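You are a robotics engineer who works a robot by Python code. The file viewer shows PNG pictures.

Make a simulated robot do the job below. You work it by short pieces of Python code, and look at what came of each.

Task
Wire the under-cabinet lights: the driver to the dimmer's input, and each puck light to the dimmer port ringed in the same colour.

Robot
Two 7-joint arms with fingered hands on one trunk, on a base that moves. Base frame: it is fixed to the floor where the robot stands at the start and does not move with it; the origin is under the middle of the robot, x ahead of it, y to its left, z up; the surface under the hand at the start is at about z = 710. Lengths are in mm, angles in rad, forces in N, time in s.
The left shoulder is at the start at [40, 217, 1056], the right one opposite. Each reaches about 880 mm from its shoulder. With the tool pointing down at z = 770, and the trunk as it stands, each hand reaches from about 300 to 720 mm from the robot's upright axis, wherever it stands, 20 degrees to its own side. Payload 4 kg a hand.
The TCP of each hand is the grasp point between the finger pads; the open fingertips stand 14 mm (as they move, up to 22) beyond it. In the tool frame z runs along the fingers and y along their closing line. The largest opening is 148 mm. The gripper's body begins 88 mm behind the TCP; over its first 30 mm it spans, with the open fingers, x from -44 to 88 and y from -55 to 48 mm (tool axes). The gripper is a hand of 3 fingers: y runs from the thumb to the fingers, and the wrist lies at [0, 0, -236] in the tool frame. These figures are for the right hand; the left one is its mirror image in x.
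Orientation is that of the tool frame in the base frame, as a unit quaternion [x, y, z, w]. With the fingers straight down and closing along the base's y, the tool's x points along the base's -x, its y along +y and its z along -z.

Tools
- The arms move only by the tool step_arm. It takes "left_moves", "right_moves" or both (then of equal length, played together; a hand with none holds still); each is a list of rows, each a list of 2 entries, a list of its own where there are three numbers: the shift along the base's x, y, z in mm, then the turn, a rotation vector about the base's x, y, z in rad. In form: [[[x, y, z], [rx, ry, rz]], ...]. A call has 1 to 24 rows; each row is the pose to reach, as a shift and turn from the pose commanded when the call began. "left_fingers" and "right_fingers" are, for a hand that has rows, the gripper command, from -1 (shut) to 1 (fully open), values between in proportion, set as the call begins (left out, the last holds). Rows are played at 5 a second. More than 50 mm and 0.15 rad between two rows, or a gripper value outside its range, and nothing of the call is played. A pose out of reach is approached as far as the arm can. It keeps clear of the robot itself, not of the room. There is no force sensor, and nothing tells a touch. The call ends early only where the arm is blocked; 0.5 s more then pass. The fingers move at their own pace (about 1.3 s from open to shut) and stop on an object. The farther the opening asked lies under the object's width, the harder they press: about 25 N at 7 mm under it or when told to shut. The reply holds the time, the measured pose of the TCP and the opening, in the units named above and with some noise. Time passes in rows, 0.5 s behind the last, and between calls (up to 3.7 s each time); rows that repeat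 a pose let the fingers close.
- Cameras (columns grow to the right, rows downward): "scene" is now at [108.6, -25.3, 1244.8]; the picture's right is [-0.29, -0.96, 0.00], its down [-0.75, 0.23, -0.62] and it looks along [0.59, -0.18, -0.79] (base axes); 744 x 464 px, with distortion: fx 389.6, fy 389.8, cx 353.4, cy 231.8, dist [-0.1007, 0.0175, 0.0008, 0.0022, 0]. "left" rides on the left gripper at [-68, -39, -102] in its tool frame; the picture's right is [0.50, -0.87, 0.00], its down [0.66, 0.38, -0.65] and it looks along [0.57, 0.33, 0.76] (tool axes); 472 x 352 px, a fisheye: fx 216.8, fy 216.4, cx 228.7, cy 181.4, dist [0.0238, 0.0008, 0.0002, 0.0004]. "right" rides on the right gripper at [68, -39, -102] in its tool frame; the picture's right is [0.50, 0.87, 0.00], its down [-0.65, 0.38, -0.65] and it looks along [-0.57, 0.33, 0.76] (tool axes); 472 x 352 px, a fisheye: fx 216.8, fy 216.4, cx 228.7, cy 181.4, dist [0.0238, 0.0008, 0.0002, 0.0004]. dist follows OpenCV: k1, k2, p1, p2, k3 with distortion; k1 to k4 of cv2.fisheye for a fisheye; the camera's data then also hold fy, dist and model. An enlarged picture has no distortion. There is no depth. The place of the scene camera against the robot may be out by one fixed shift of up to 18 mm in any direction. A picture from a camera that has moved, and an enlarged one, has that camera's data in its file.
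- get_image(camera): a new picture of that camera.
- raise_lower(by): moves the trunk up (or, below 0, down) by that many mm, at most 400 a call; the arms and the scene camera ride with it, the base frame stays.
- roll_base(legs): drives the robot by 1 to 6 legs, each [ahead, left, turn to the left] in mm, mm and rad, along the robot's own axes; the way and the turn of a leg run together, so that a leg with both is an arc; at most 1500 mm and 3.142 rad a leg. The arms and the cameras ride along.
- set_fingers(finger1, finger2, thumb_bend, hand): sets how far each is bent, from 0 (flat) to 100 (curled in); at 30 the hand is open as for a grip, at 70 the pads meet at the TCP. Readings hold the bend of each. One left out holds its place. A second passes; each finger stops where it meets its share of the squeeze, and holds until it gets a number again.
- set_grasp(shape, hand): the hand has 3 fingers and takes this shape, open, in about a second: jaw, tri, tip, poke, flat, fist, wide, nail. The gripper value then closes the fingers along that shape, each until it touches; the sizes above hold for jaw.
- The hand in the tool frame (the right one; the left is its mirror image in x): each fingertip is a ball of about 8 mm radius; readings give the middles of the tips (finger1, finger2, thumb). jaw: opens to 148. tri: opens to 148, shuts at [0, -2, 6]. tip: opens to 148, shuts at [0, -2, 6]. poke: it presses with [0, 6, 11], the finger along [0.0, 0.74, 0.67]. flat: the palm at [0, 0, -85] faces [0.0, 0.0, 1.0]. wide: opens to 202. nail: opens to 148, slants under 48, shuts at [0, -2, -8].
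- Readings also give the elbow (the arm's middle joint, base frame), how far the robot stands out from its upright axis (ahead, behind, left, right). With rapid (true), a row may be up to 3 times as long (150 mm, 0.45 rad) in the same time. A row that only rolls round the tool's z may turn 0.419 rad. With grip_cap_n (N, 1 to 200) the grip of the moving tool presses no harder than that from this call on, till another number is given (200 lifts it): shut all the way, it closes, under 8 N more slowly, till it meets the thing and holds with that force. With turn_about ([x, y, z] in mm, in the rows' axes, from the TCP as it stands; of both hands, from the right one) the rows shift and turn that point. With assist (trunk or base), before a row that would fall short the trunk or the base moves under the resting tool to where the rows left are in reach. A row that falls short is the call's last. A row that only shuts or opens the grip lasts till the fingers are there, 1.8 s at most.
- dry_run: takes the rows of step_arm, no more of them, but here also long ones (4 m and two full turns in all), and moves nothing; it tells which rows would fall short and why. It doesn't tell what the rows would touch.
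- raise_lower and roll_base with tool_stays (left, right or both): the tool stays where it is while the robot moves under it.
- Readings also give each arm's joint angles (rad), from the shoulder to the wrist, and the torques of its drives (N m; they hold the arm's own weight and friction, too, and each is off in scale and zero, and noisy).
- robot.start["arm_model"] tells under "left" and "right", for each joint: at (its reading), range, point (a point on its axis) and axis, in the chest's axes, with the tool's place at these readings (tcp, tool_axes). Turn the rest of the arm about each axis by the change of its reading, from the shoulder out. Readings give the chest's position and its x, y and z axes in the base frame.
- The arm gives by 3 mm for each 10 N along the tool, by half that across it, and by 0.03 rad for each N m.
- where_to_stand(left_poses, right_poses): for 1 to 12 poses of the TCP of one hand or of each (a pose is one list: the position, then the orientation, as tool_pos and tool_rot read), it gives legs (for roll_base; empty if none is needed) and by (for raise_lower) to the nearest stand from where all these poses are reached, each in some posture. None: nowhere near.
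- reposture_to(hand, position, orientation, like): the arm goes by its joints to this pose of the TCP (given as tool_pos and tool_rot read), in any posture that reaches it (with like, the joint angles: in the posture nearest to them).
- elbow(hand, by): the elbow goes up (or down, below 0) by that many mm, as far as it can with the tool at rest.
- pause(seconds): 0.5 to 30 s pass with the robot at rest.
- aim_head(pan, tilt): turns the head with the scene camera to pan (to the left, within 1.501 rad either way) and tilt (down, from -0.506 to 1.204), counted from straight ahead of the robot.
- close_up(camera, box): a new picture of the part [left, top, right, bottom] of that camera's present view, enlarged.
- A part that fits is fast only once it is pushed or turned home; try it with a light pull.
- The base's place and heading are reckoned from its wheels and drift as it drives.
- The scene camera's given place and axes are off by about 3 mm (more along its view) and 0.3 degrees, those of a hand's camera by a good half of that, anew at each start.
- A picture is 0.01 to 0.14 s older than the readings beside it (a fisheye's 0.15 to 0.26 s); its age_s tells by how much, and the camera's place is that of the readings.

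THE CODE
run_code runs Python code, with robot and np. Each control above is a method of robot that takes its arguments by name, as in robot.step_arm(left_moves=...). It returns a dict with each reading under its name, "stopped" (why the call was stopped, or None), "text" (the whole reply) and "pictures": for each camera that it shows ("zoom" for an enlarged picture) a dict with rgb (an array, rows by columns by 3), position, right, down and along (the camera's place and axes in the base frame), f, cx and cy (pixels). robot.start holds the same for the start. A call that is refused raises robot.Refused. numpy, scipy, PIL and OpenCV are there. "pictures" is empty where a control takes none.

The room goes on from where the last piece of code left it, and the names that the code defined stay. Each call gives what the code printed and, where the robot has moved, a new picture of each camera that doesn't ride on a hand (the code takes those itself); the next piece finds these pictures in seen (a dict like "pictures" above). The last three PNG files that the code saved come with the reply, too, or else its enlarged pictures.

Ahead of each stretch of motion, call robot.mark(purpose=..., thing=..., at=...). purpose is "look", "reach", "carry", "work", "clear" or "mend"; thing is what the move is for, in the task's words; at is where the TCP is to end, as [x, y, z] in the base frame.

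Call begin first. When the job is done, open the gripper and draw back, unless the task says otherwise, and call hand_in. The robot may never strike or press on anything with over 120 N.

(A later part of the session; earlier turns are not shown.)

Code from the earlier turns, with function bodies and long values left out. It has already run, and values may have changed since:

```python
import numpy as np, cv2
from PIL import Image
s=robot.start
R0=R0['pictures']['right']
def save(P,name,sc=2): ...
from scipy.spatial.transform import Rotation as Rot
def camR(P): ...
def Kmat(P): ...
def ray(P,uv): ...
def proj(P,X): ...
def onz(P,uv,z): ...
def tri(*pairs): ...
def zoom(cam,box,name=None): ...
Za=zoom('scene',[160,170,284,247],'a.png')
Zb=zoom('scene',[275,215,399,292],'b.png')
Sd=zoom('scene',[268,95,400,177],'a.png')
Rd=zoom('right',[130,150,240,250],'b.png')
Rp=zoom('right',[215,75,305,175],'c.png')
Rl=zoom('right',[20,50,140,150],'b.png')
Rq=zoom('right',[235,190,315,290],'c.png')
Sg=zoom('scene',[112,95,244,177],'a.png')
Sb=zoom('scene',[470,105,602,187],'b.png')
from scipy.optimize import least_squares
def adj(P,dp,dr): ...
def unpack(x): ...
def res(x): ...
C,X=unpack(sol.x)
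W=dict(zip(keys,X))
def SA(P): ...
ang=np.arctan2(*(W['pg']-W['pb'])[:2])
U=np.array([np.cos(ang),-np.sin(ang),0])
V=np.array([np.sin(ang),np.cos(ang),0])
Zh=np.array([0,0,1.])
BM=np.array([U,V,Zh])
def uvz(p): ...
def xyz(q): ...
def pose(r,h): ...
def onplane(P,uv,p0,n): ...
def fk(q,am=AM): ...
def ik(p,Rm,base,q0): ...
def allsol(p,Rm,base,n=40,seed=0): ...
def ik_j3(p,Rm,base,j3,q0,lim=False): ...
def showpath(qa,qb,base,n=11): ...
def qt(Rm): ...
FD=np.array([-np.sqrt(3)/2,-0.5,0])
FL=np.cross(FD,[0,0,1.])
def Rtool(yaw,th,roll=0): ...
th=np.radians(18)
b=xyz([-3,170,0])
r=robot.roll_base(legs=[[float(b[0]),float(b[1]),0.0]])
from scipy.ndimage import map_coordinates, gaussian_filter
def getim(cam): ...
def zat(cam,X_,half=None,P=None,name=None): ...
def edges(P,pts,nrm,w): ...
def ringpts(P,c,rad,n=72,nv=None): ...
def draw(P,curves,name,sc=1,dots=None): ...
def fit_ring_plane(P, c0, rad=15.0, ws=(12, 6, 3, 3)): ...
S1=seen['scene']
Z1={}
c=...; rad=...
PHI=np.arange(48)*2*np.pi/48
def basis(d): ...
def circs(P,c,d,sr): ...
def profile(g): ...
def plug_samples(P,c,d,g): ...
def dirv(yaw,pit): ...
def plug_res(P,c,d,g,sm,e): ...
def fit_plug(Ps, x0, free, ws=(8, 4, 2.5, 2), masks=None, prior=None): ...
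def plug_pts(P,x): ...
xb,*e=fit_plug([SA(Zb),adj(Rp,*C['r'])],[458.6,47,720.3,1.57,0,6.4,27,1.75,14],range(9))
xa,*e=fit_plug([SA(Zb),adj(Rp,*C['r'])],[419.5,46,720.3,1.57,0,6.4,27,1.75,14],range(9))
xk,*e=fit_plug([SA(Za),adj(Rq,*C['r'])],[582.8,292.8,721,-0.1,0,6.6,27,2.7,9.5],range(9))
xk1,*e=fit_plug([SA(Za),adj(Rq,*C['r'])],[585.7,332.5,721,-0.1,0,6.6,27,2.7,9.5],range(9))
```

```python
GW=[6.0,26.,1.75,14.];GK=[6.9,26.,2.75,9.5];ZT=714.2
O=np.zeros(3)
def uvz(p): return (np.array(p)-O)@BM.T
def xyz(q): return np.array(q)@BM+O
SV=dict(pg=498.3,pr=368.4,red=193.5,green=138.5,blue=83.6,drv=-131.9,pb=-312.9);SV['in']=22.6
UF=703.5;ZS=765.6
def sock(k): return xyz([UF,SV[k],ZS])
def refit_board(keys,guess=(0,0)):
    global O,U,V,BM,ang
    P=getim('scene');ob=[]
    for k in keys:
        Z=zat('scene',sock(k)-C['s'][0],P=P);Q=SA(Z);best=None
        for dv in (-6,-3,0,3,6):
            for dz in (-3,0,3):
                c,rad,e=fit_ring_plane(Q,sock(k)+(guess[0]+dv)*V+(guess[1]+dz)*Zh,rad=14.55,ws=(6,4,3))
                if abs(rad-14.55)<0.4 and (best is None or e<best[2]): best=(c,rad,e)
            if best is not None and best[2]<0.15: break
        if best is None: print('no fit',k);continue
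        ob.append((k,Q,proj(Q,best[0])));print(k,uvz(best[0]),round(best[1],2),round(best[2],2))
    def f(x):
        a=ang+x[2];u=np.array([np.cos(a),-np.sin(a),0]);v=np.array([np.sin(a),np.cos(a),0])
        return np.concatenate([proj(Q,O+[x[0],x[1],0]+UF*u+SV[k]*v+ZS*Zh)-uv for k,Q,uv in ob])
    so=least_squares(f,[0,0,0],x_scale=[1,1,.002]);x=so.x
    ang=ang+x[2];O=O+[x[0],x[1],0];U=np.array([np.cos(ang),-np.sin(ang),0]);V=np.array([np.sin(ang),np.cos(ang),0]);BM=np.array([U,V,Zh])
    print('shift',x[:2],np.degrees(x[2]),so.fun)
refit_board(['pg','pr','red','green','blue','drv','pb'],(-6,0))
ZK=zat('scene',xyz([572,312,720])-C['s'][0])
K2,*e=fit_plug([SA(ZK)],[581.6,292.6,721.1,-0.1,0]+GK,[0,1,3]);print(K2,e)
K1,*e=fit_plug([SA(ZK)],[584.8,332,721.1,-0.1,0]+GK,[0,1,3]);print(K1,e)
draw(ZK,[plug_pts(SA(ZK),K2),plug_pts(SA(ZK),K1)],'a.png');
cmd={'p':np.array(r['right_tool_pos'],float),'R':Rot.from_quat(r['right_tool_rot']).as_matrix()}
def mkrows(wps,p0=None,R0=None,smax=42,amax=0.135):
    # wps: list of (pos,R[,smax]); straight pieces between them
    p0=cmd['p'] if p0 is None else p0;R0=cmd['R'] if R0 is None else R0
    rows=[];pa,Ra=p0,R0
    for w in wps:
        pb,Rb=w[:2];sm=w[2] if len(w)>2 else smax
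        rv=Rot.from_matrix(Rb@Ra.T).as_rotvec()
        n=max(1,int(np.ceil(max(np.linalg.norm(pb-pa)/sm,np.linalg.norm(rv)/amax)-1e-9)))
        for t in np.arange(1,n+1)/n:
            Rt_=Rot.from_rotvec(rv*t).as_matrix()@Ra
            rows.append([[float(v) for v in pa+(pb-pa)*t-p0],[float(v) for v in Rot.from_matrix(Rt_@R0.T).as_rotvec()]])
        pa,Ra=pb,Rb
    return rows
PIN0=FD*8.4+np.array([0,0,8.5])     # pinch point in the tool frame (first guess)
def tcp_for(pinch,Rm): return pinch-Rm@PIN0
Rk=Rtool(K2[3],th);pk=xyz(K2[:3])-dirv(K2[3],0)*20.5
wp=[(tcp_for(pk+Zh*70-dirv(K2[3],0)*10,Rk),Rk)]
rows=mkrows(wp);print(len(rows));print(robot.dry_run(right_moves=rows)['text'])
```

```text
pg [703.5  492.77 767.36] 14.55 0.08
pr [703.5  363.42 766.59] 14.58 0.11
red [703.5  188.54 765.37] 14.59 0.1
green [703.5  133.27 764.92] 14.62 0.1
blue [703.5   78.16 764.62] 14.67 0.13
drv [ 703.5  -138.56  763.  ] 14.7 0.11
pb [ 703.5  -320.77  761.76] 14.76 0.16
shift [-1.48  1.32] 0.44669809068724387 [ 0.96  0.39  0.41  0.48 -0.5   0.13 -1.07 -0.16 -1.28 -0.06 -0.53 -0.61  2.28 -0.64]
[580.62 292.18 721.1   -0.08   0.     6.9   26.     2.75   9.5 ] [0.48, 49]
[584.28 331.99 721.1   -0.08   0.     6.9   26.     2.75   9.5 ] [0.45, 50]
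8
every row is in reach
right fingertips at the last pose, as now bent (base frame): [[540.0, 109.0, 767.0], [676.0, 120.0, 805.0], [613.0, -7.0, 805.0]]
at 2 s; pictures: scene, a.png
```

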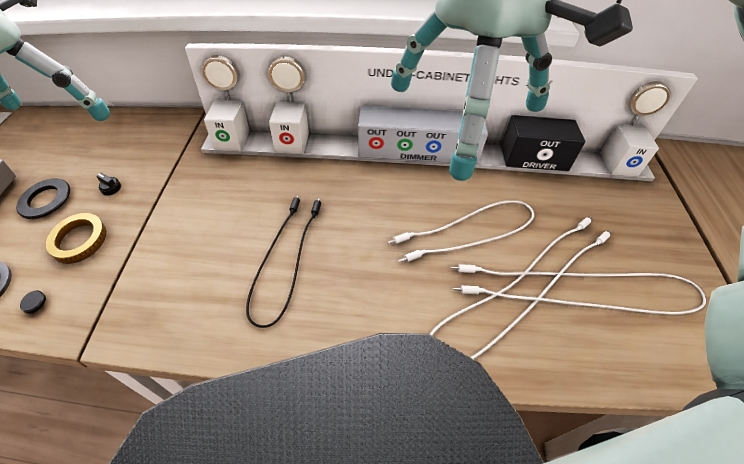

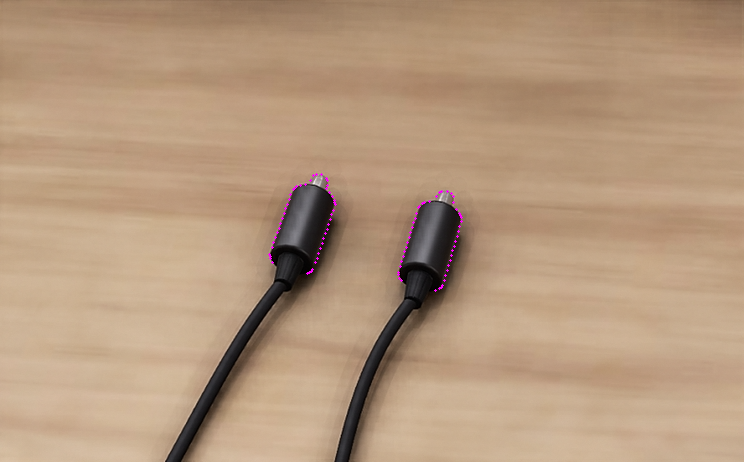

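```python
last={}
def report(r):
    global last
    last=r;p,Rm=pose(r,'right')
    print('t',r['t'],'stopped',r['stopped'],'| tcp uvz',uvz(p),'meas-cmd',(p-cmd['p'])@BM.T,'rot err mrad',1e3*Rot.from_matrix(Rm@cmd['R'].T).as_rotvec()@BM.T)
    print('  bend',r['right_bend'],'w',r['right_gripper_width'],'tips',r['right_fingertips'])
    print('  q',r['right_joint angles'],'tq',r['right_joint torques'],'elbow',uvz(r['right_elbow']),'chest z',r['chest position'][2])
def go(wps,fingers=None,**kw):
    rows=mkrows(wps,**{k:kw.pop(k) for k in ('smax','amax') if k in kw})
    assert len(rows)<=24,len(rows)
    if fingers is not None: kw['right_fingers']=fingers
    r=robot.step_arm(right_moves=rows,**kw)
    cmd['p'],cmd['R']=np.array(wps[-1][0]),np.array(wps[-1][1])
    if r['stopped']: print(r['text'])
    report(r);return r
robot.mark(purpose='reach',thing='black driver cable, first plug',at=[float(v) for v in tcp_for(pk,Rk)])
r=go(wp,fingers=-0.58)
r=robot.set_fingers(finger1=100,hand='right');report(r)
H1=getim('right');save(H1,'a.png')
ZH=zat('scene',cmd['p']+Zh*20-C['s'][0],half=90,name='b.png')
```

```text
t 4.5 stopped None | tcp uvz [540.04 293.32 798.5 ] meas-cmd [ 0.4  -2.26  1.91] rot err mrad [-1.74  5.31 -1.91]
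  bend [64.0, 64.0, 60.0] w 33.0 tips [[16.7, 9.4, 5.4], [-16.6, 9.9, 5.3], [0.1, -25.0, 4.9]]
  q [1.524, 0.349, -1.602, 1.703, -2.569, 1.963, 2.222] tq [27.29, -0.26, 6.36, 0.63, -0.17, -0.1, 0.21] elbow [ 476.69   19.99 1035.4 ] chest z 1055.3
t 6.9 stopped None | tcp uvz [539.4  291.98 799.1 ] meas-cmd [-0.25 -3.59  2.51] rot err mrad [-2.36  5.38  2.04]
  bend [100.0, 62.0, 36.0] w 41.3 tips [[-18.3, -10.6, -44.6], [-20.8, 12.3, 5.8], [0.3, -23.9, 6.7]]
  q [1.525, 0.351, -1.6, 1.709, -2.567, 1.965, 2.222] tq [28.14, 0.51, 5.98, 0.0, -0.23, -0.04, 0.23] elbow [ 476.84   15.31 1038.1 ] chest z 1055.2
at 7 s; pictures: scene, a.png, b.png
```

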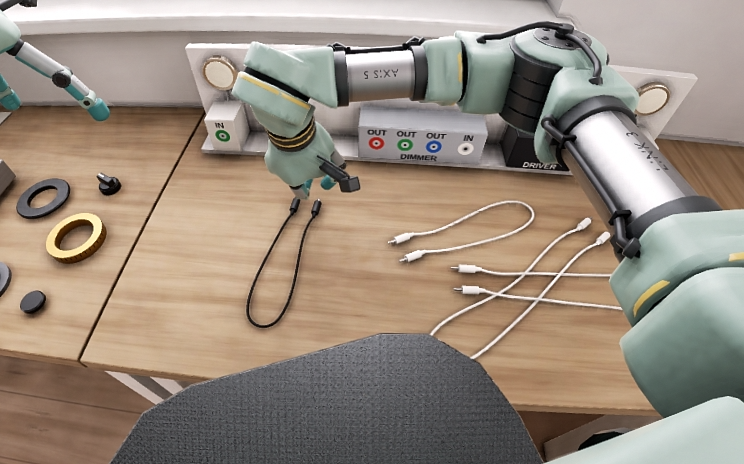

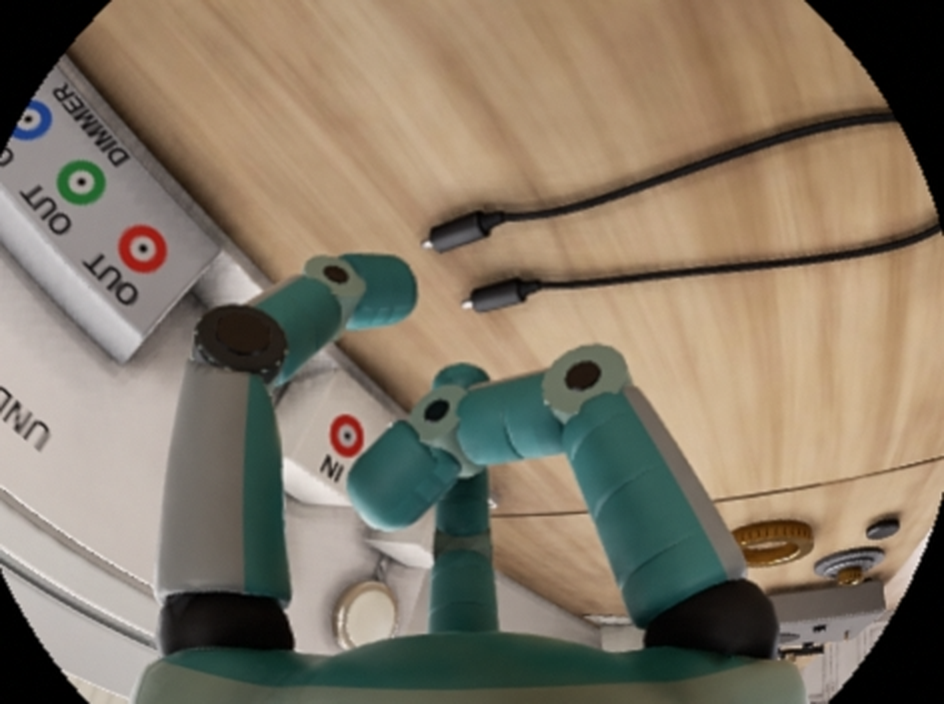

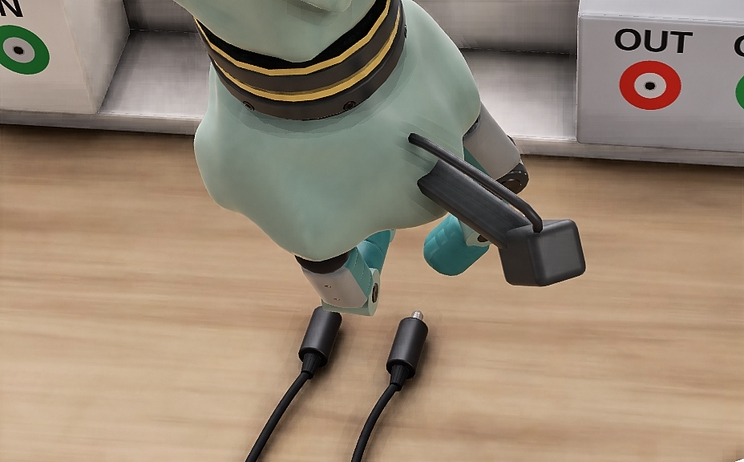

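```python
print(r['text'])
g=robot.get_image(camera='right');print(g.keys())
H1=g['pictures']['right'];print(H1['position'],H1['along'])
def RA(P): return P
ZK2=zat('right',xyz(K2[:3])-U*13,P=H1)
x,*e=fit_plug([ZK2],K2,[0,1,3],ws=(25,12,6,3));print(x,e)
x2,*e=fit_plug([ZK2],x,[0,1,2,3],ws=(4,3));print(x2,e)
x3,*e=fit_plug([ZK2,SA(ZK)],x,[0,1,2,3,4,5,6],ws=(6,4,3));print(x3,e)
draw(ZK2,[plug_pts(ZK2,x3)],'a.png',2)
ZF=zoom('right',[120,100,320,290],'b.png')
Zr=zat('right',sock('red'),P=H1)
print(fit_ring_plane(Zr,sock('red'),14.55,ws=(20,10,5,3))[1:],uvz(fit_ring_plane(Zr,sock('red'),14.55,ws=(20,10,5,3))[0]))
```

```text
t: 6.9
left_tool_pos: [621.3, 396.4, 990.3]
left_tool_rot: [0.001, 1.0, 0.0, -0.001]
left_gripper_width: 147.9
left_shape: jaw
left_bend: [30.0, 30.0, 30.0]
left_fingertips: [[-70.9, 41.3, 6.0], [71.1, 40.8, 5.6], [-0.1, -81.6, 5.7]]
left_joint angles: [2.011, 0.607, -1.782, 1.337, -1.95, 2.096, -1.573]
left_joint torques: [20.85, -1.01, 4.92, 1.07, -0.15, -0.07, -0.21]
left_elbow: [390.9, 552.2, 1185.3]
right_tool_pos: [607.8, 71.9, 799.1]
right_tool_rot: [-0.031, 0.988, -0.074, 0.135]
right_gripper_width: 41.3
right_shape: fingers
right_bend: [100.0, 62.0, 36.0]
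right_fingertips: [[-18.3, -10.6, -44.6], [-20.8, 12.3, 5.8], [0.3, -23.9, 6.7]]
right_joint angles: [1.525, 0.351, -1.6, 1.709, -2.567, 1.965, 2.222]
right_joint torques: [28.14, 0.51, 5.98, 0.0, -0.23, -0.04, 0.23]
right_elbow: [446.9, -161.7, 1038.1]
trunk travel left (down, up): [-225.0, 281.0]
robot x, y, heading: [56.7, 156.7, -0.004]
stands out: [656.0, 276.0, 476.0, 371.0]
chest position: [63.0, 155.8, 1055.2]
chest axes: [[1.0, -0.0046, -0.0051], [0.0046, 1.0, -0.0007], [0.0051, 0.0006, 1.0]]
head pan, tilt: [-0.295, 0.901]
dict_keys(['stopped', 'text', 'taken', 'pictures'])
[516.9  43.1 884.8] [ 0.74  0.27 -0.62]
[576.98 292.51 721.1   -0.08   0.     6.9   26.     2.75   9.5 ] [1.21, 54]
[580.87 294.56 715.69  -0.09   0.     6.9   26.     2.75   9.5 ] [0.21, 55]
[577.64 292.8  720.47  -0.06  -0.06   6.64  26.17   2.75   9.5 ] [0.39, 101]
(np.float64(14.736573207486073), np.float64(0.04251415784264559)) [703.5  193.57 762.82]
at 7 s; pictures: a.png, b.png
```

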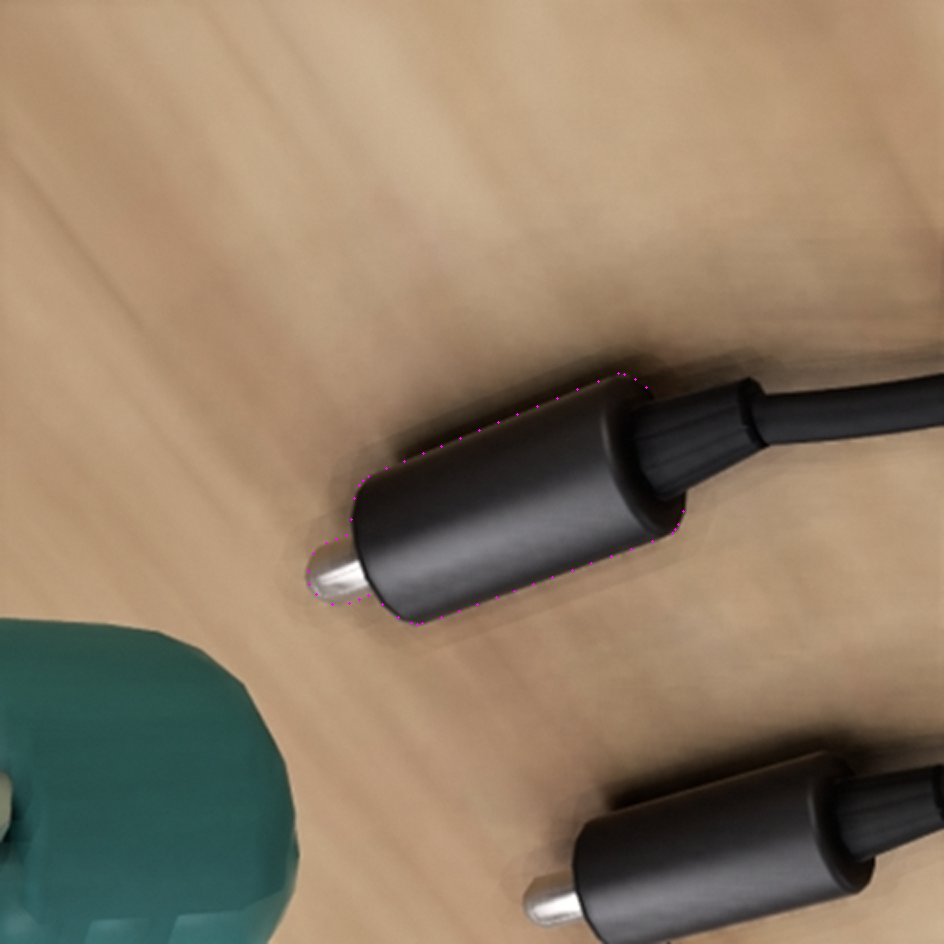

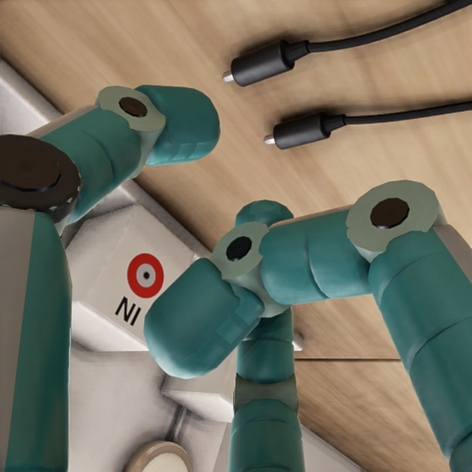

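```python
CAMP=np.array([68,-39,-102.])
def toolcam(P,r):
    p,Rm=pose(r,'right');return Rm.T@(P['position']-p),Rm.T@camR(P)
print(*toolcam(R0,s));print(*toolcam(H1,last))
# nominal camera axes in the tool frame
al=np.array([-68,39,102+0.]); 
def orth(M): u_,_,vt=np.linalg.svd(M);return u_@vt
CAMR=orth((toolcam(R0,s)[1]+toolcam(H1,last)[1])/2);print(CAMR*1000)
def intool(P):
    Q={k:v for k,v in P.items()};Q['position']=CAMP.copy();Q['right'],Q['down'],Q['along']=CAMR.T;return Q
def ballpts(P,c,rad,n=40):
    d=c-P['position'];L=np.linalg.norm(d);d=d/L;a,b_=basis(d);ph=np.arange(n)*2*np.pi/n
    return proj(P,c-d*rad**2/L+rad*np.sqrt(1-(rad/L)**2)*(np.cos(ph)[:,None]*a+np.sin(ph)[:,None]*b_))
T=intool(ZF);tips=np.array(last['right_fingertips'])
dpl=np.cos(th)*FD+np.sin(th)*np.array([0,0,1.]);upl=np.sin(th)*FD-np.cos(th)*np.array([0,0,1.])
c=FD*8.6+[0,0,5.5]-upl*1.2+dpl*20.5
sm=plug_samples(T,c,dpl,GW)
ring=proj(T,c+dpl*16+14.5*(np.cos(PHI)[:,None]*FL+np.sin(PHI)[:,None]*upl))
draw(ZF,[ballpts(T,t,8) for t in tips]+[np.array([t[3] for t in sm])],'a.png',2,dots=[ring])
T=intool(R0);draw(R0,[ballpts(T,np.array(t),8,24) for t in s['right_fingertips']],'b.png',3);
```

```text
[  67.31  -39.5  -104.37] [[ 0.5  -0.66 -0.57]
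 [ 0.87  0.38  0.33]
 [-0.   -0.65  0.76]]
[  67.3   -37.92 -102.32] [[ 0.5  -0.65 -0.57]
 [ 0.87  0.38  0.33]
 [ 0.   -0.66  0.76]]
[[ 500.55 -654.49 -566.65]
 [ 865.71  377.96  328.17]
 [  -0.61 -654.82  755.79]]
at 7 s; pictures: a.png, b.png
```

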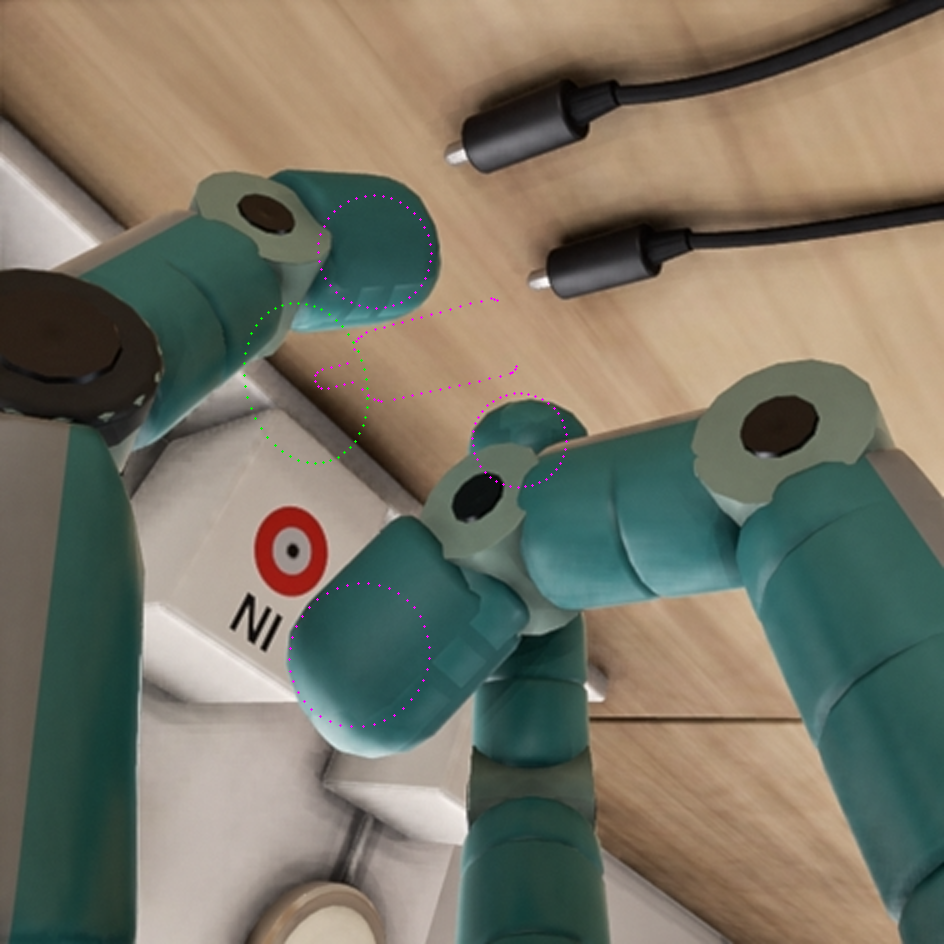

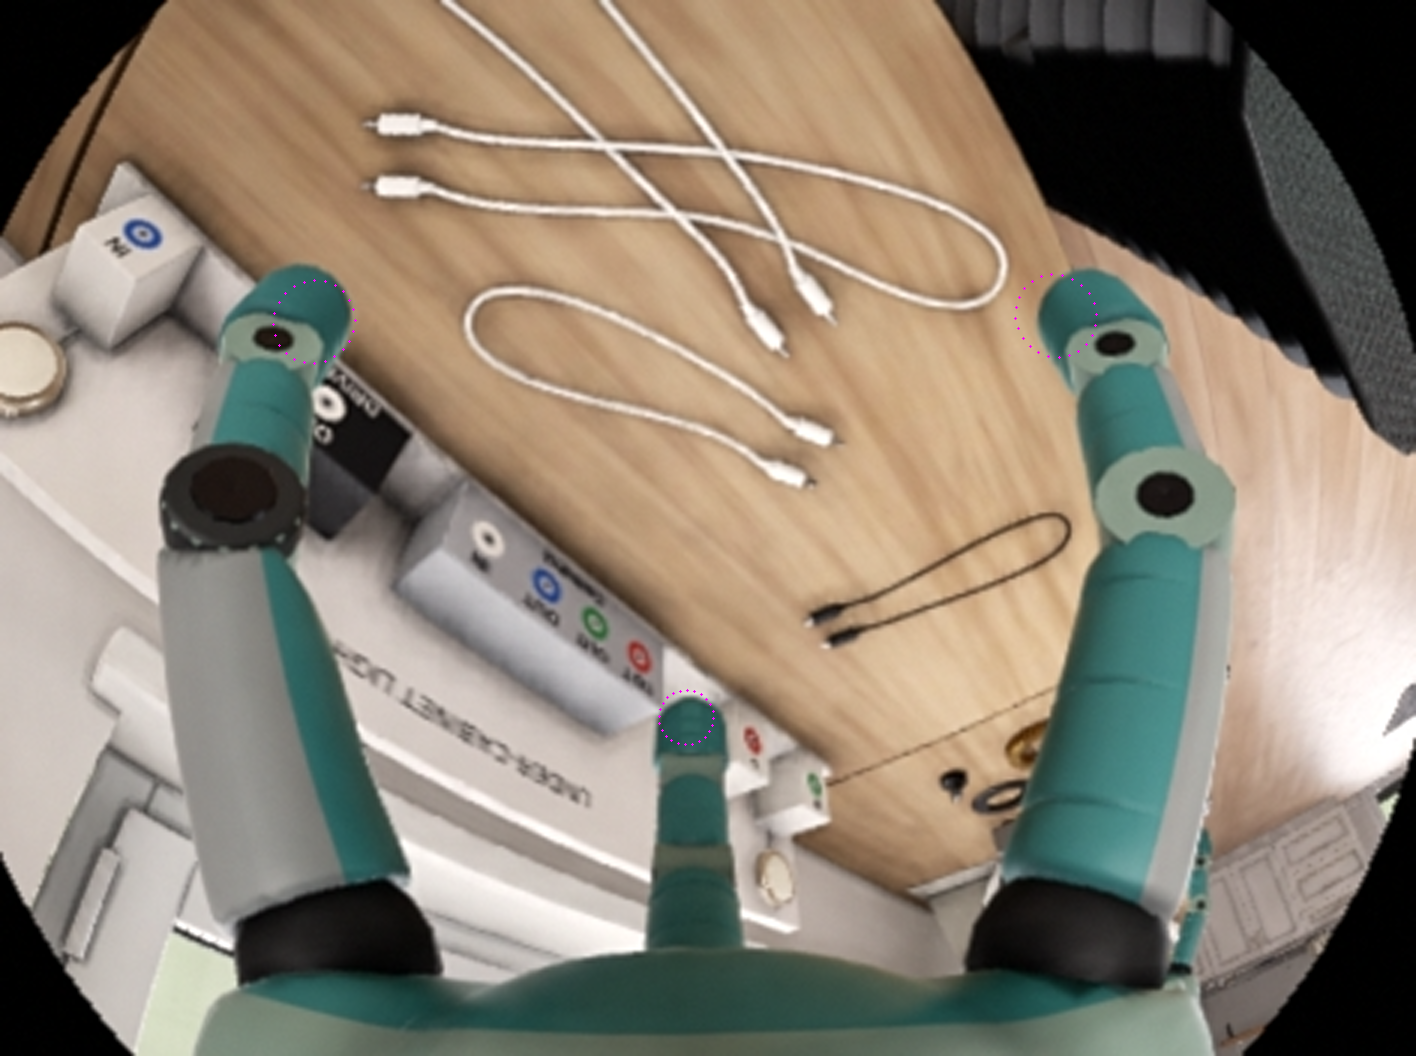

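```python
for i in range(4):
    P=getim('right');print(P['position'],P['along']*1000,P['age_s'])
def fit_ring3(P,c0,rad=14.55,nv=None,ws=(12,6,3,3),mask=None):
    x=np.array(c0,float)
    for w in ws:
        p,nr=ringpts(P,x,rad,nv=nv);e,g=edges(P,p,nr,w);ok=g>8
        if mask is not None: ok&=mask(p)
        f=lambda x:((ringpts(P,x,rad,nv=nv)[0]-e)*nr).sum(1)[ok]
        so=least_squares(f,x,loss='cauchy',f_scale=0.5 if w<5 else 2);x=so.x
    return x,round(float(np.median(abs(so.fun))),2),int((abs(so.fun)<0.5).sum())
HR={}
for k in ['pr','red','green','blue']:
    Z=zat('right',sock(k),P=H1);HR[k]=Z
    c,rad,e=fit_ring_plane(Z,sock(k)-2.5*Zh,14.55,ws=(16,8,4,3))
    c3,*e3=fit_ring3(Z,c,ws=(5,3,3));print(k,uvz(c)-uvz(sock(k)),rad,e,'| by size',uvz(c3)-uvz(sock(k)),e3)
ZK1=zat('right',xyz(K1[:3])-U*13,P=H1)
y3,*e=fit_plug([ZK1,SA(ZK)],K1-[3,0,0,0,0,0,0,0,0],[0,1,2,3,4,5,6],ws=(12,6,4,3));print(y3,e)
for Z,x_ in ((ZK2,x3),(ZK1,y3)):
    xx=x_.copy();xx[4]=0;xx[6]=26
    print(fit_plug([Z],xx,[0,1,2,3,5,7,8],ws=(6,4,3)))
```

```text
[516.9  43.1 884.8] [ 737.1  265.8 -621.4] 0.238
[516.9  43.1 884.8] [ 737.1  265.8 -621.4] 0.238
[516.9  43.1 884.8] [ 737.1  265.8 -621.4] 0.238
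[516.9  43.1 884.8] [ 737.1  265.8 -621.4] 0.238
pr [ 0.    2.55 -2.65] 14.767394918857052 0.06690838014144693 | by size [-3.5   0.49 -0.85] [0.07, 72]
red [ 0.    0.07 -2.78] 14.736978385273023 0.04149284757683768 | by size [-3.01  0.55 -1.23] [0.04, 72]
green [ 0.   -0.77 -2.84] 14.714558364491216 0.03704546374638279 | by size [-2.63  0.27 -1.48] [0.04, 72]
blue [ 0.   -1.39 -2.89] 14.802994752769782 0.11204287241666769 | by size [-4.01  1.13 -0.83] [0.11, 69]
[581.32 332.66 720.2   -0.06  -0.04   6.73  26.03   2.75   9.5 ] [0.34, 98]
(array([579.05, 293.48, 718.5 ,  -0.09,   0.  ,   6.76,  26.  ,   2.53,   9.58]), 0.15, 54)
(array([582.32, 333.28, 719.05,  -0.09,   0.  ,   6.79,  26.  ,   2.4 ,   9.43]), 0.22, 54)
at 7 s; pictures: 068_zoom.png, 069_zoom.png, 070_zoom.png
```

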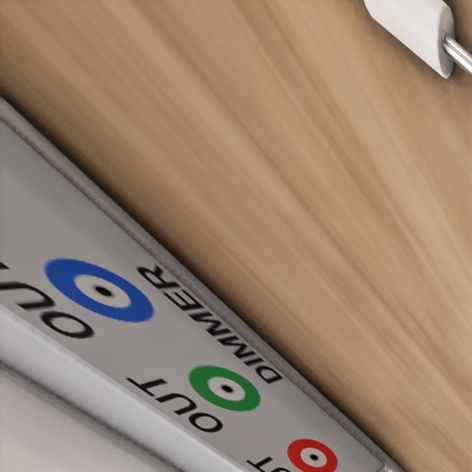

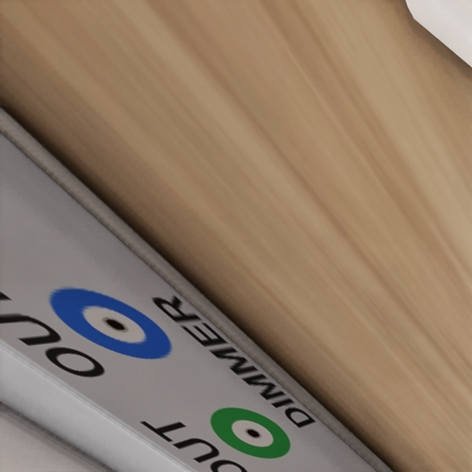

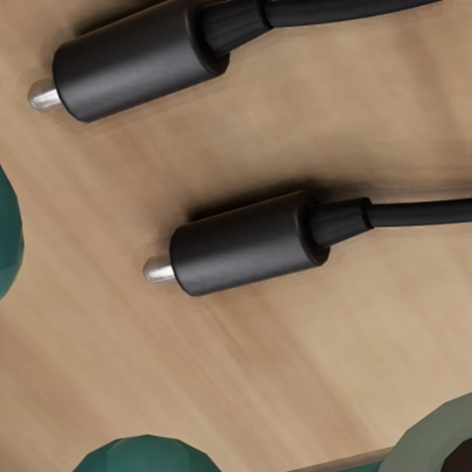

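```python
T=intool(ZF)
for nm,uv,off in [('j3',(133,106.5),9.5),('j2',(27,166),13)]:
    X_=onplane(T,uv,np.array([off,0,0.]),np.array([1.,0,0]));X_[0]=0;print(nm,X_)
    for t_ in (18,25):
        t=np.radians(t_);d_=np.cos(t)*FD+np.sin(t)*Zh;u_=np.sin(t)*FD-np.cos(t)*Zh
        rel=X_-np.array([0,-23.9,6.7]);print('   tilt',t_,'fwd',rel@d_,'up',rel@u_)
n1=np.array([0.5,-0.866,0])
for nm,uv,off in [('f1 j3',(239,248),9),('f1 j2',(390,213),11)]:
    X_=onplane(T,uv,n1*off,n1)-n1*off;print(nm,X_,-X_@FD)
def actual(P):
    Rm=orth(camR(P))@CAMR.T;return P['position']-Rm@CAMP,Rm
pa,Ra=actual(H1);print(uvz(pa),uvz(cmd['p']),1e3*Rot.from_matrix(Ra@cmd['R'].T).as_rotvec()@BM.T)
zoom('right',[140,115,220,175],'a.png');
ZH=zat('scene',cmd['p']-C['s'][0],half=45,name='b.png')
```

```text
j3 [  0.   -39.44 -10.54]
   tilt 18 fwd 2.061997575237829 up 18.79838287978055
   tilt 25 fwd -0.24431882064137703 up 18.90955687500354
j2 [  0.   -50.46 -45.45]
   tilt 18 fwd -3.4842011655140173 up 53.702692587860234
   tilt 25 fwd -10.002942343146156 up 52.87778355252499
f1 j3 [  0.28   0.16 -36.98] 0.32353655164134754
f1 j2 [ 28.83  16.64 -45.42] 33.28769393033259
[539.56 293.3  799.53] [539.65 295.57 796.59] [-1.85  4.3   1.92]
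at 7 s; pictures: a.png, b.png
```

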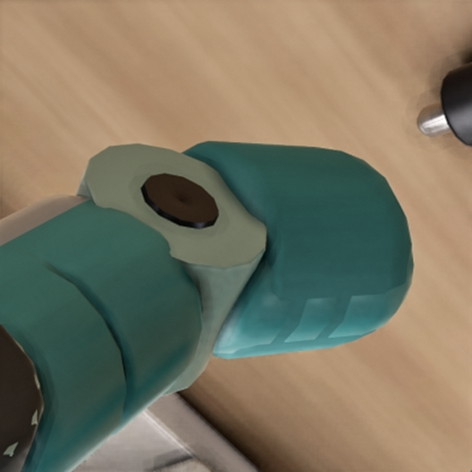

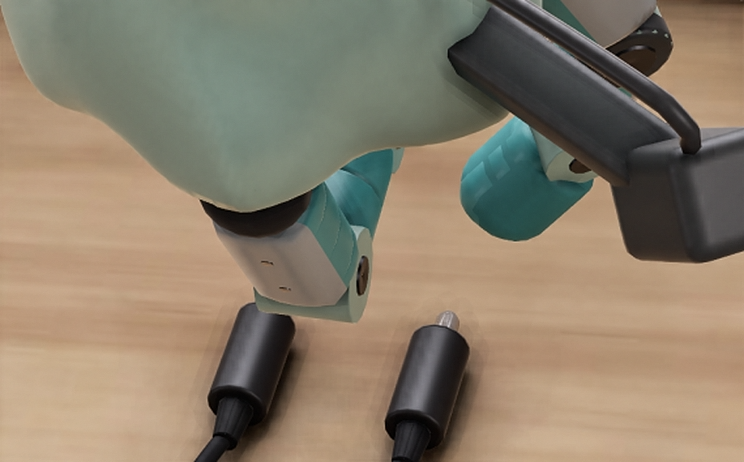

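```python
cmd['p'],cmd['R']=actual(H1)
th=np.radians(20);SP=19.0
PIN0=FD*8.5+np.array([0,0,4.8])   # middle of the two tips when closed on a plug
K2h=np.array([579.05,293.48,718.6,-0.09,0,6.78,26,2.6,9.5]);GK=[6.78,26.,2.6,9.5]
def grasp_pose(x,dz):
    Rm=Rtool(x[3],th);p=xyz(x[:3])-dirv(x[3],0)*SP;p[2]=x[2]+dz
    return tcp_for(p,Rm),Rm
pg_,Rg=grasp_pose(K2h,5.0)
r=go([(pg_+Zh*22,Rg,30),(pg_+Zh*6,Rg,16),(pg_,Rg,6)])
H2=getim('right');pa,Ra=actual(H2);print(uvz(pa)-uvz(cmd['p']),1e3*Rot.from_matrix(Ra@cmd['R'].T).as_rotvec()@BM.T)
ZP=zoom('right',[165,120,275,230])
x,*e=fit_plug([ZP],K2h,[0,1,2,3],ws=(14,8,4,3));print(x,e)
draw(ZP,[plug_pts(ZP,x)],'a.png',2)
ZH=zat('scene',xyz(K2[:3])-U*19-C['s'][0],half=45,name='b.png')
```

```text
t 8.1 stopped None | tcp uvz [550.41 296.49 724.2 ] meas-cmd [-0.13  0.44 -1.  ] rot err mrad [ 4.79 -5.71 -3.08]
  bend [100.0, 62.0, 36.0] w 41.3 tips [[-18.3, -10.6, -44.6], [-20.8, 12.3, 5.8], [0.3, -23.9, 6.7]]
  q [1.443, 0.319, -1.723, 1.637, -2.609, 1.782, 2.351] tq [28.75, -0.78, 6.22, 0.33, -0.07, -0.15, 0.23] elbow [ 476.34   27.06 1000.7 ] chest z 1052.1
[-0.33  0.53  0.58] [ 1.59 -2.15 -4.07]
[578.9  293.02 715.94  -0.09   0.     6.78  26.     2.6    9.5 ] [0.18, 44]
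at 8 s; pictures: scene, a.png, b.png
```

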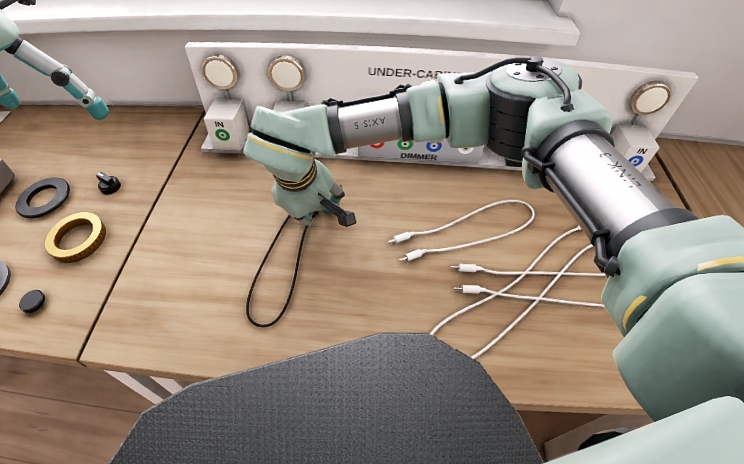

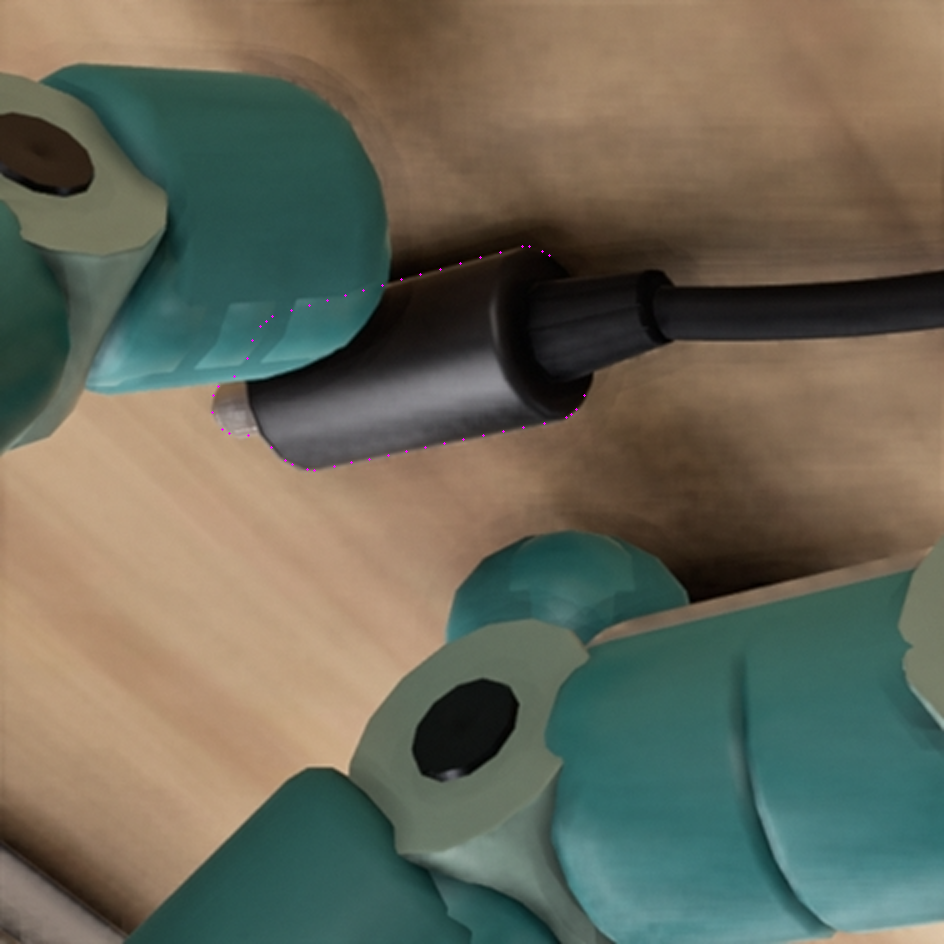

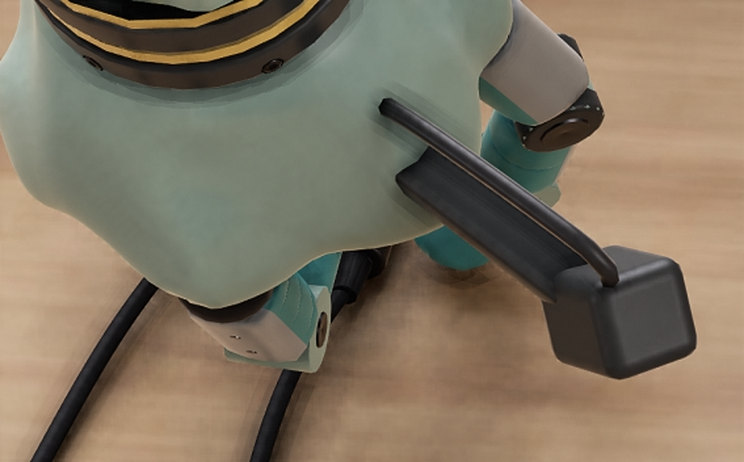

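```python
def atcmd(P):
    # the hand camera placed by the commanded pose: free of the readings' scatter
    Q=dict(P);Q['position']=cmd['p']+cmd['R']@CAMP;Q['right'],Q['down'],Q['along']=(cmd['R']@CAMR).T;return Q
def rel(x):
    # pinch point relative to the plug: behind its front, to its left, above its axis
    p=cmd['p']+cmd['R']@PIN0-xyz(x[:3]);d=dirv(x[3],x[4]);l=np.cross(Zh,d);l/=np.linalg.norm(l)
    return np.array([-p@d,p@l,p@np.cross(d,l)])
Q=atcmd(ZP);x,*e=fit_plug([Q],x,[0,1,2,3],ws=(10,6,4,3));print(x,e,rel(x))
x5,*e=fit_plug([Q],x,[0,1,2,3,4],ws=(4,3));print(x5,e,rel(x5))
x6,*e=fit_plug([Q],x,[0,1,2,3,5],ws=(4,3));print(x6,e,rel(x6))
K2c=x.copy()
```

```text
[579.27 292.61 715.27  -0.09   0.     6.78  26.     2.6    9.5 ] [0.21, 44] [19.29  0.9   8.33]
[579.16 292.57 715.31  -0.08  -0.01   6.78  26.     2.6    9.5 ] [0.16, 44] [19.26  1.06  8.11]
[579.53 292.75 715.02  -0.09   0.     6.81  26.     2.6    9.5 ] [0.17, 44] [19.55  0.72  8.58]
at 8 s; pictures: none, as the robot has not moved
```

```python
pg_,Rg=grasp_pose(K2c,2.2)
print(uvz(pg_)-uvz(cmd['p']))
r=go([(pg_,Rg,3.5)])
H2=getim('right');pa,Ra=actual(H2);print(uvz(pa)-uvz(cmd['p']),1e3*Rot.from_matrix(Ra@cmd['R'].T).as_rotvec()@BM.T)
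ZP=zoom('right',[165,120,275,230]);Q=atcmd(ZP)
x,*e=fit_plug([Q],K2c,[0,1,2,3],ws=(14,8,4,3));print(x,e,rel(x))
draw(ZP,[plug_pts(Q,x)],'a.png',2);
```

```text
[ 0.21 -0.95 -6.13]
t 8.8 stopped None | tcp uvz [550.03 296.88 721.9 ] meas-cmd [-0.71  1.78  2.83] rot err mrad [ 0.41 -5.46 -6.8 ]
  bend [100.0, 62.0, 36.0] w 41.0 tips [[-18.3, -10.6, -44.6], [-20.8, 12.3, 5.8], [0.3, -23.9, 6.7]]
  q [1.436, 0.318, -1.724, 1.634, -2.616, 1.777, 2.354] tq [23.9, 0.06, 4.9, -0.16, 0.15, -0.07, 0.22] elbow [474.93  26.28 997.9 ] chest z 1052.6
[-1.14  1.12  2.66] [ 0.16 -5.07 -8.13]
[579.79 291.63 715.56  -0.08   0.     6.78  26.     2.6    9.5 ] [0.29, 47] [19.61  1.04  1.9 ]
at 9 s; pictures: scene, a.png
```

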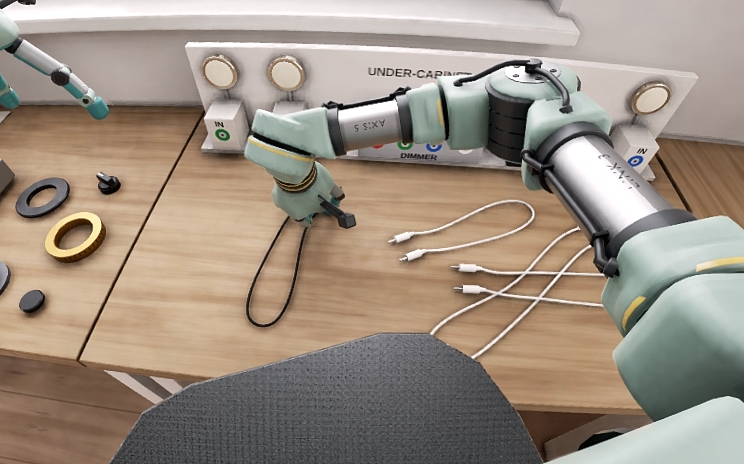

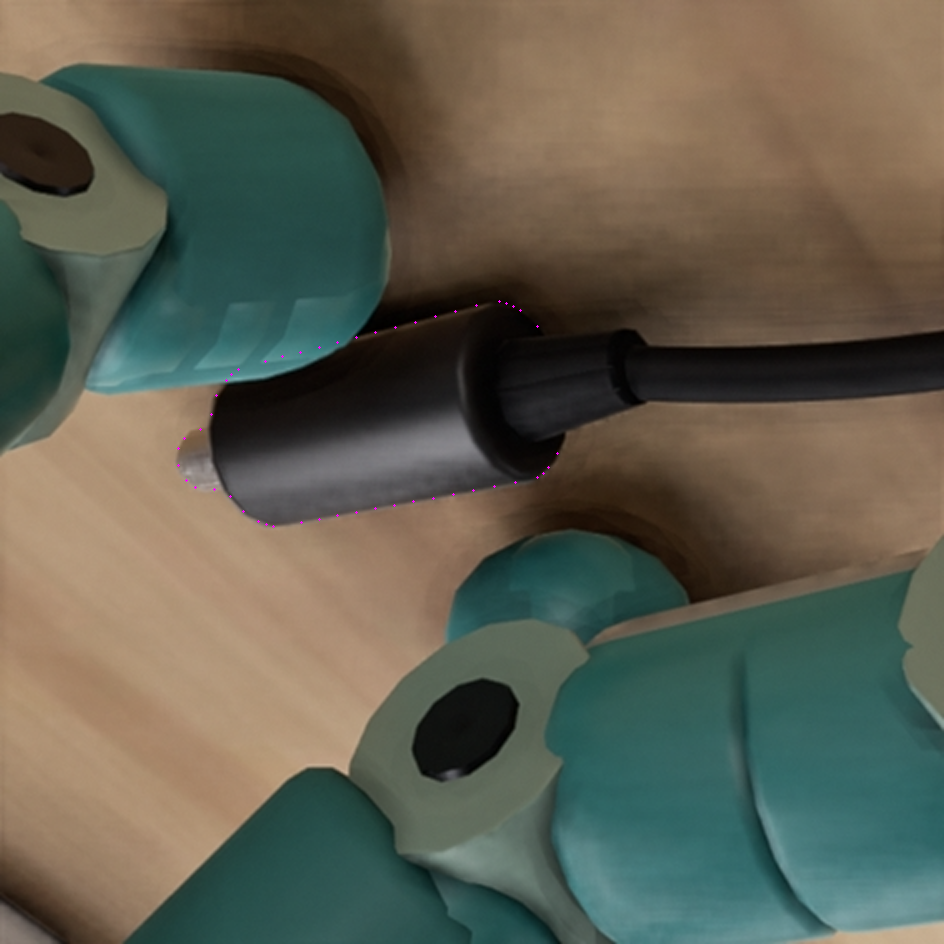

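```python
r=robot.set_fingers(finger2=70,thumb_bend=70,hand='right');report(r)
ZP=zoom('right',[165,120,275,230]);Q=atcmd(ZP)
x,*e=fit_plug([Q],x,[0,1,2,3,4],ws=(14,8,4,3));print(x,e,rel(x))
draw(ZP,[plug_pts(Q,x)],'a.png',2);
```

```text
t 10.0 stopped None | tcp uvz [549.94 299.   722.9 ] meas-cmd [-0.8   3.9   3.83] rot err mrad [10.42 -9.51 -2.95]
  bend [100.0, 63.0, 37.0] w 43.8 tips [[-18.3, -10.6, -44.6], [-17.8, 9.1, 7.7], [0.9, -35.1, 4.7]]
  q [1.435, 0.319, -1.721, 1.637, -2.62, 1.77, 2.36] tq [21.8, 0.46, 3.46, -0.04, 0.59, 1.14, 0.12] elbow [474.93  26.28 997.9 ] chest z 1052.6
[574.43 290.49 717.46  -0.05  -0.09   6.78  26.     2.6    9.5 ] [0.27, 13] [14.21  3.01 -1.29]
at 10 s; pictures: scene, a.png
```

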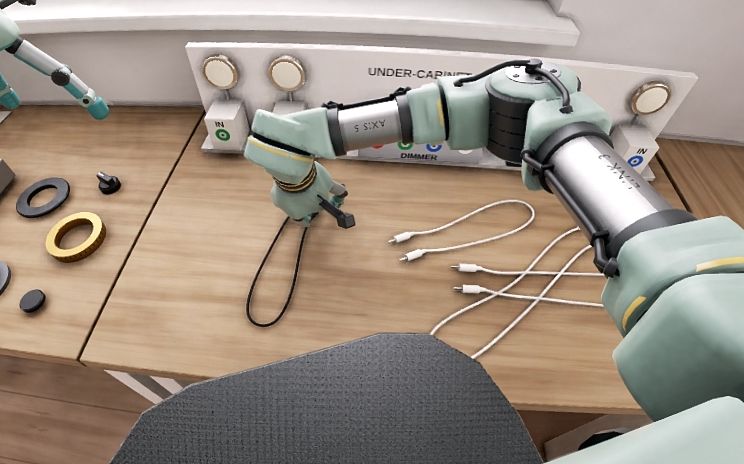

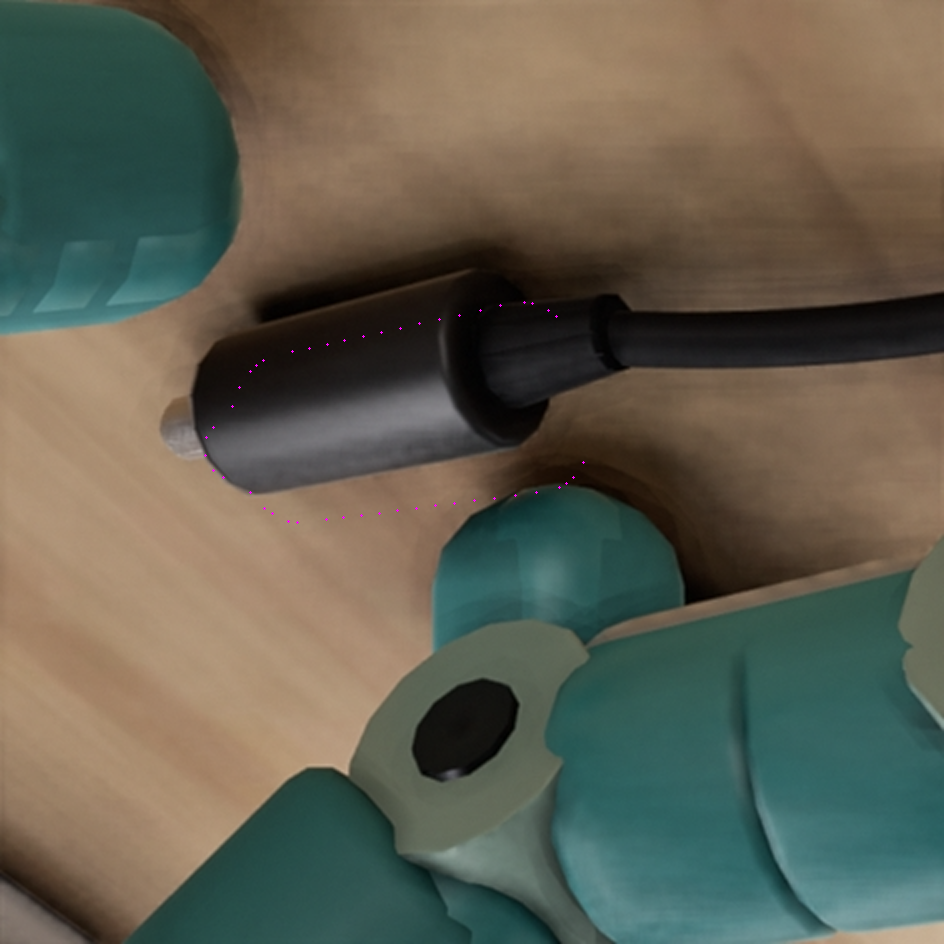

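```python
print(r['text'])
ZF2=zoom('right',[120,100,320,290],'a.png')
T=intool(ZF2)
H3=getim('right');save(H3,'b.png')
```

```text
t: 10.0
left_tool_pos: [619.7, 397.2, 990.8]
left_tool_rot: [0.001, 1.0, -0.001, -0.001]
left_gripper_width: 147.9
left_shape: jaw
left_bend: [30.0, 30.0, 30.0]
left_fingertips: [[-70.9, 41.3, 6.0], [71.1, 40.8, 5.6], [-0.1, -81.6, 5.7]]
left_joint angles: [2.014, 0.604, -1.784, 1.33, -1.948, 2.1, -1.578]
left_joint torques: [21.07, -1.27, 5.06, 0.97, -0.13, -0.06, -0.2]
left_elbow: [391.2, 553.2, 1184.0]
right_tool_pos: [620.2, 74.5, 722.9]
right_tool_rot: [-0.025, 0.984, -0.08, 0.159]
right_gripper_width: 43.8
right_shape: fingers
right_bend: [100.0, 63.0, 37.0]
right_fingertips: [[-18.3, -10.6, -44.6], [-17.8, 9.1, 7.7], [0.9, -35.1, 4.7]]
right_joint angles: [1.435, 0.319, -1.721, 1.637, -2.62, 1.77, 2.36]
right_joint torques: [21.8, 0.46, 3.46, -0.04, 0.59, 1.14, 0.12]
right_elbow: [449.2, -150.8, 997.9]
trunk travel left (down, up): [-225.0, 281.0]
robot x, y, heading: [56.7, 156.7, -0.004]
stands out: [655.0, 276.0, 476.0, 366.0]
chest position: [63.4, 155.8, 1052.6]
chest axes: [[1.0, -0.0045, -0.0043], [0.0045, 1.0, -0.0012], [0.0043, 0.0012, 1.0]]
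head pan, tilt: [-0.295, 0.901]
at 10 s; pictures: a.png, b.png
```

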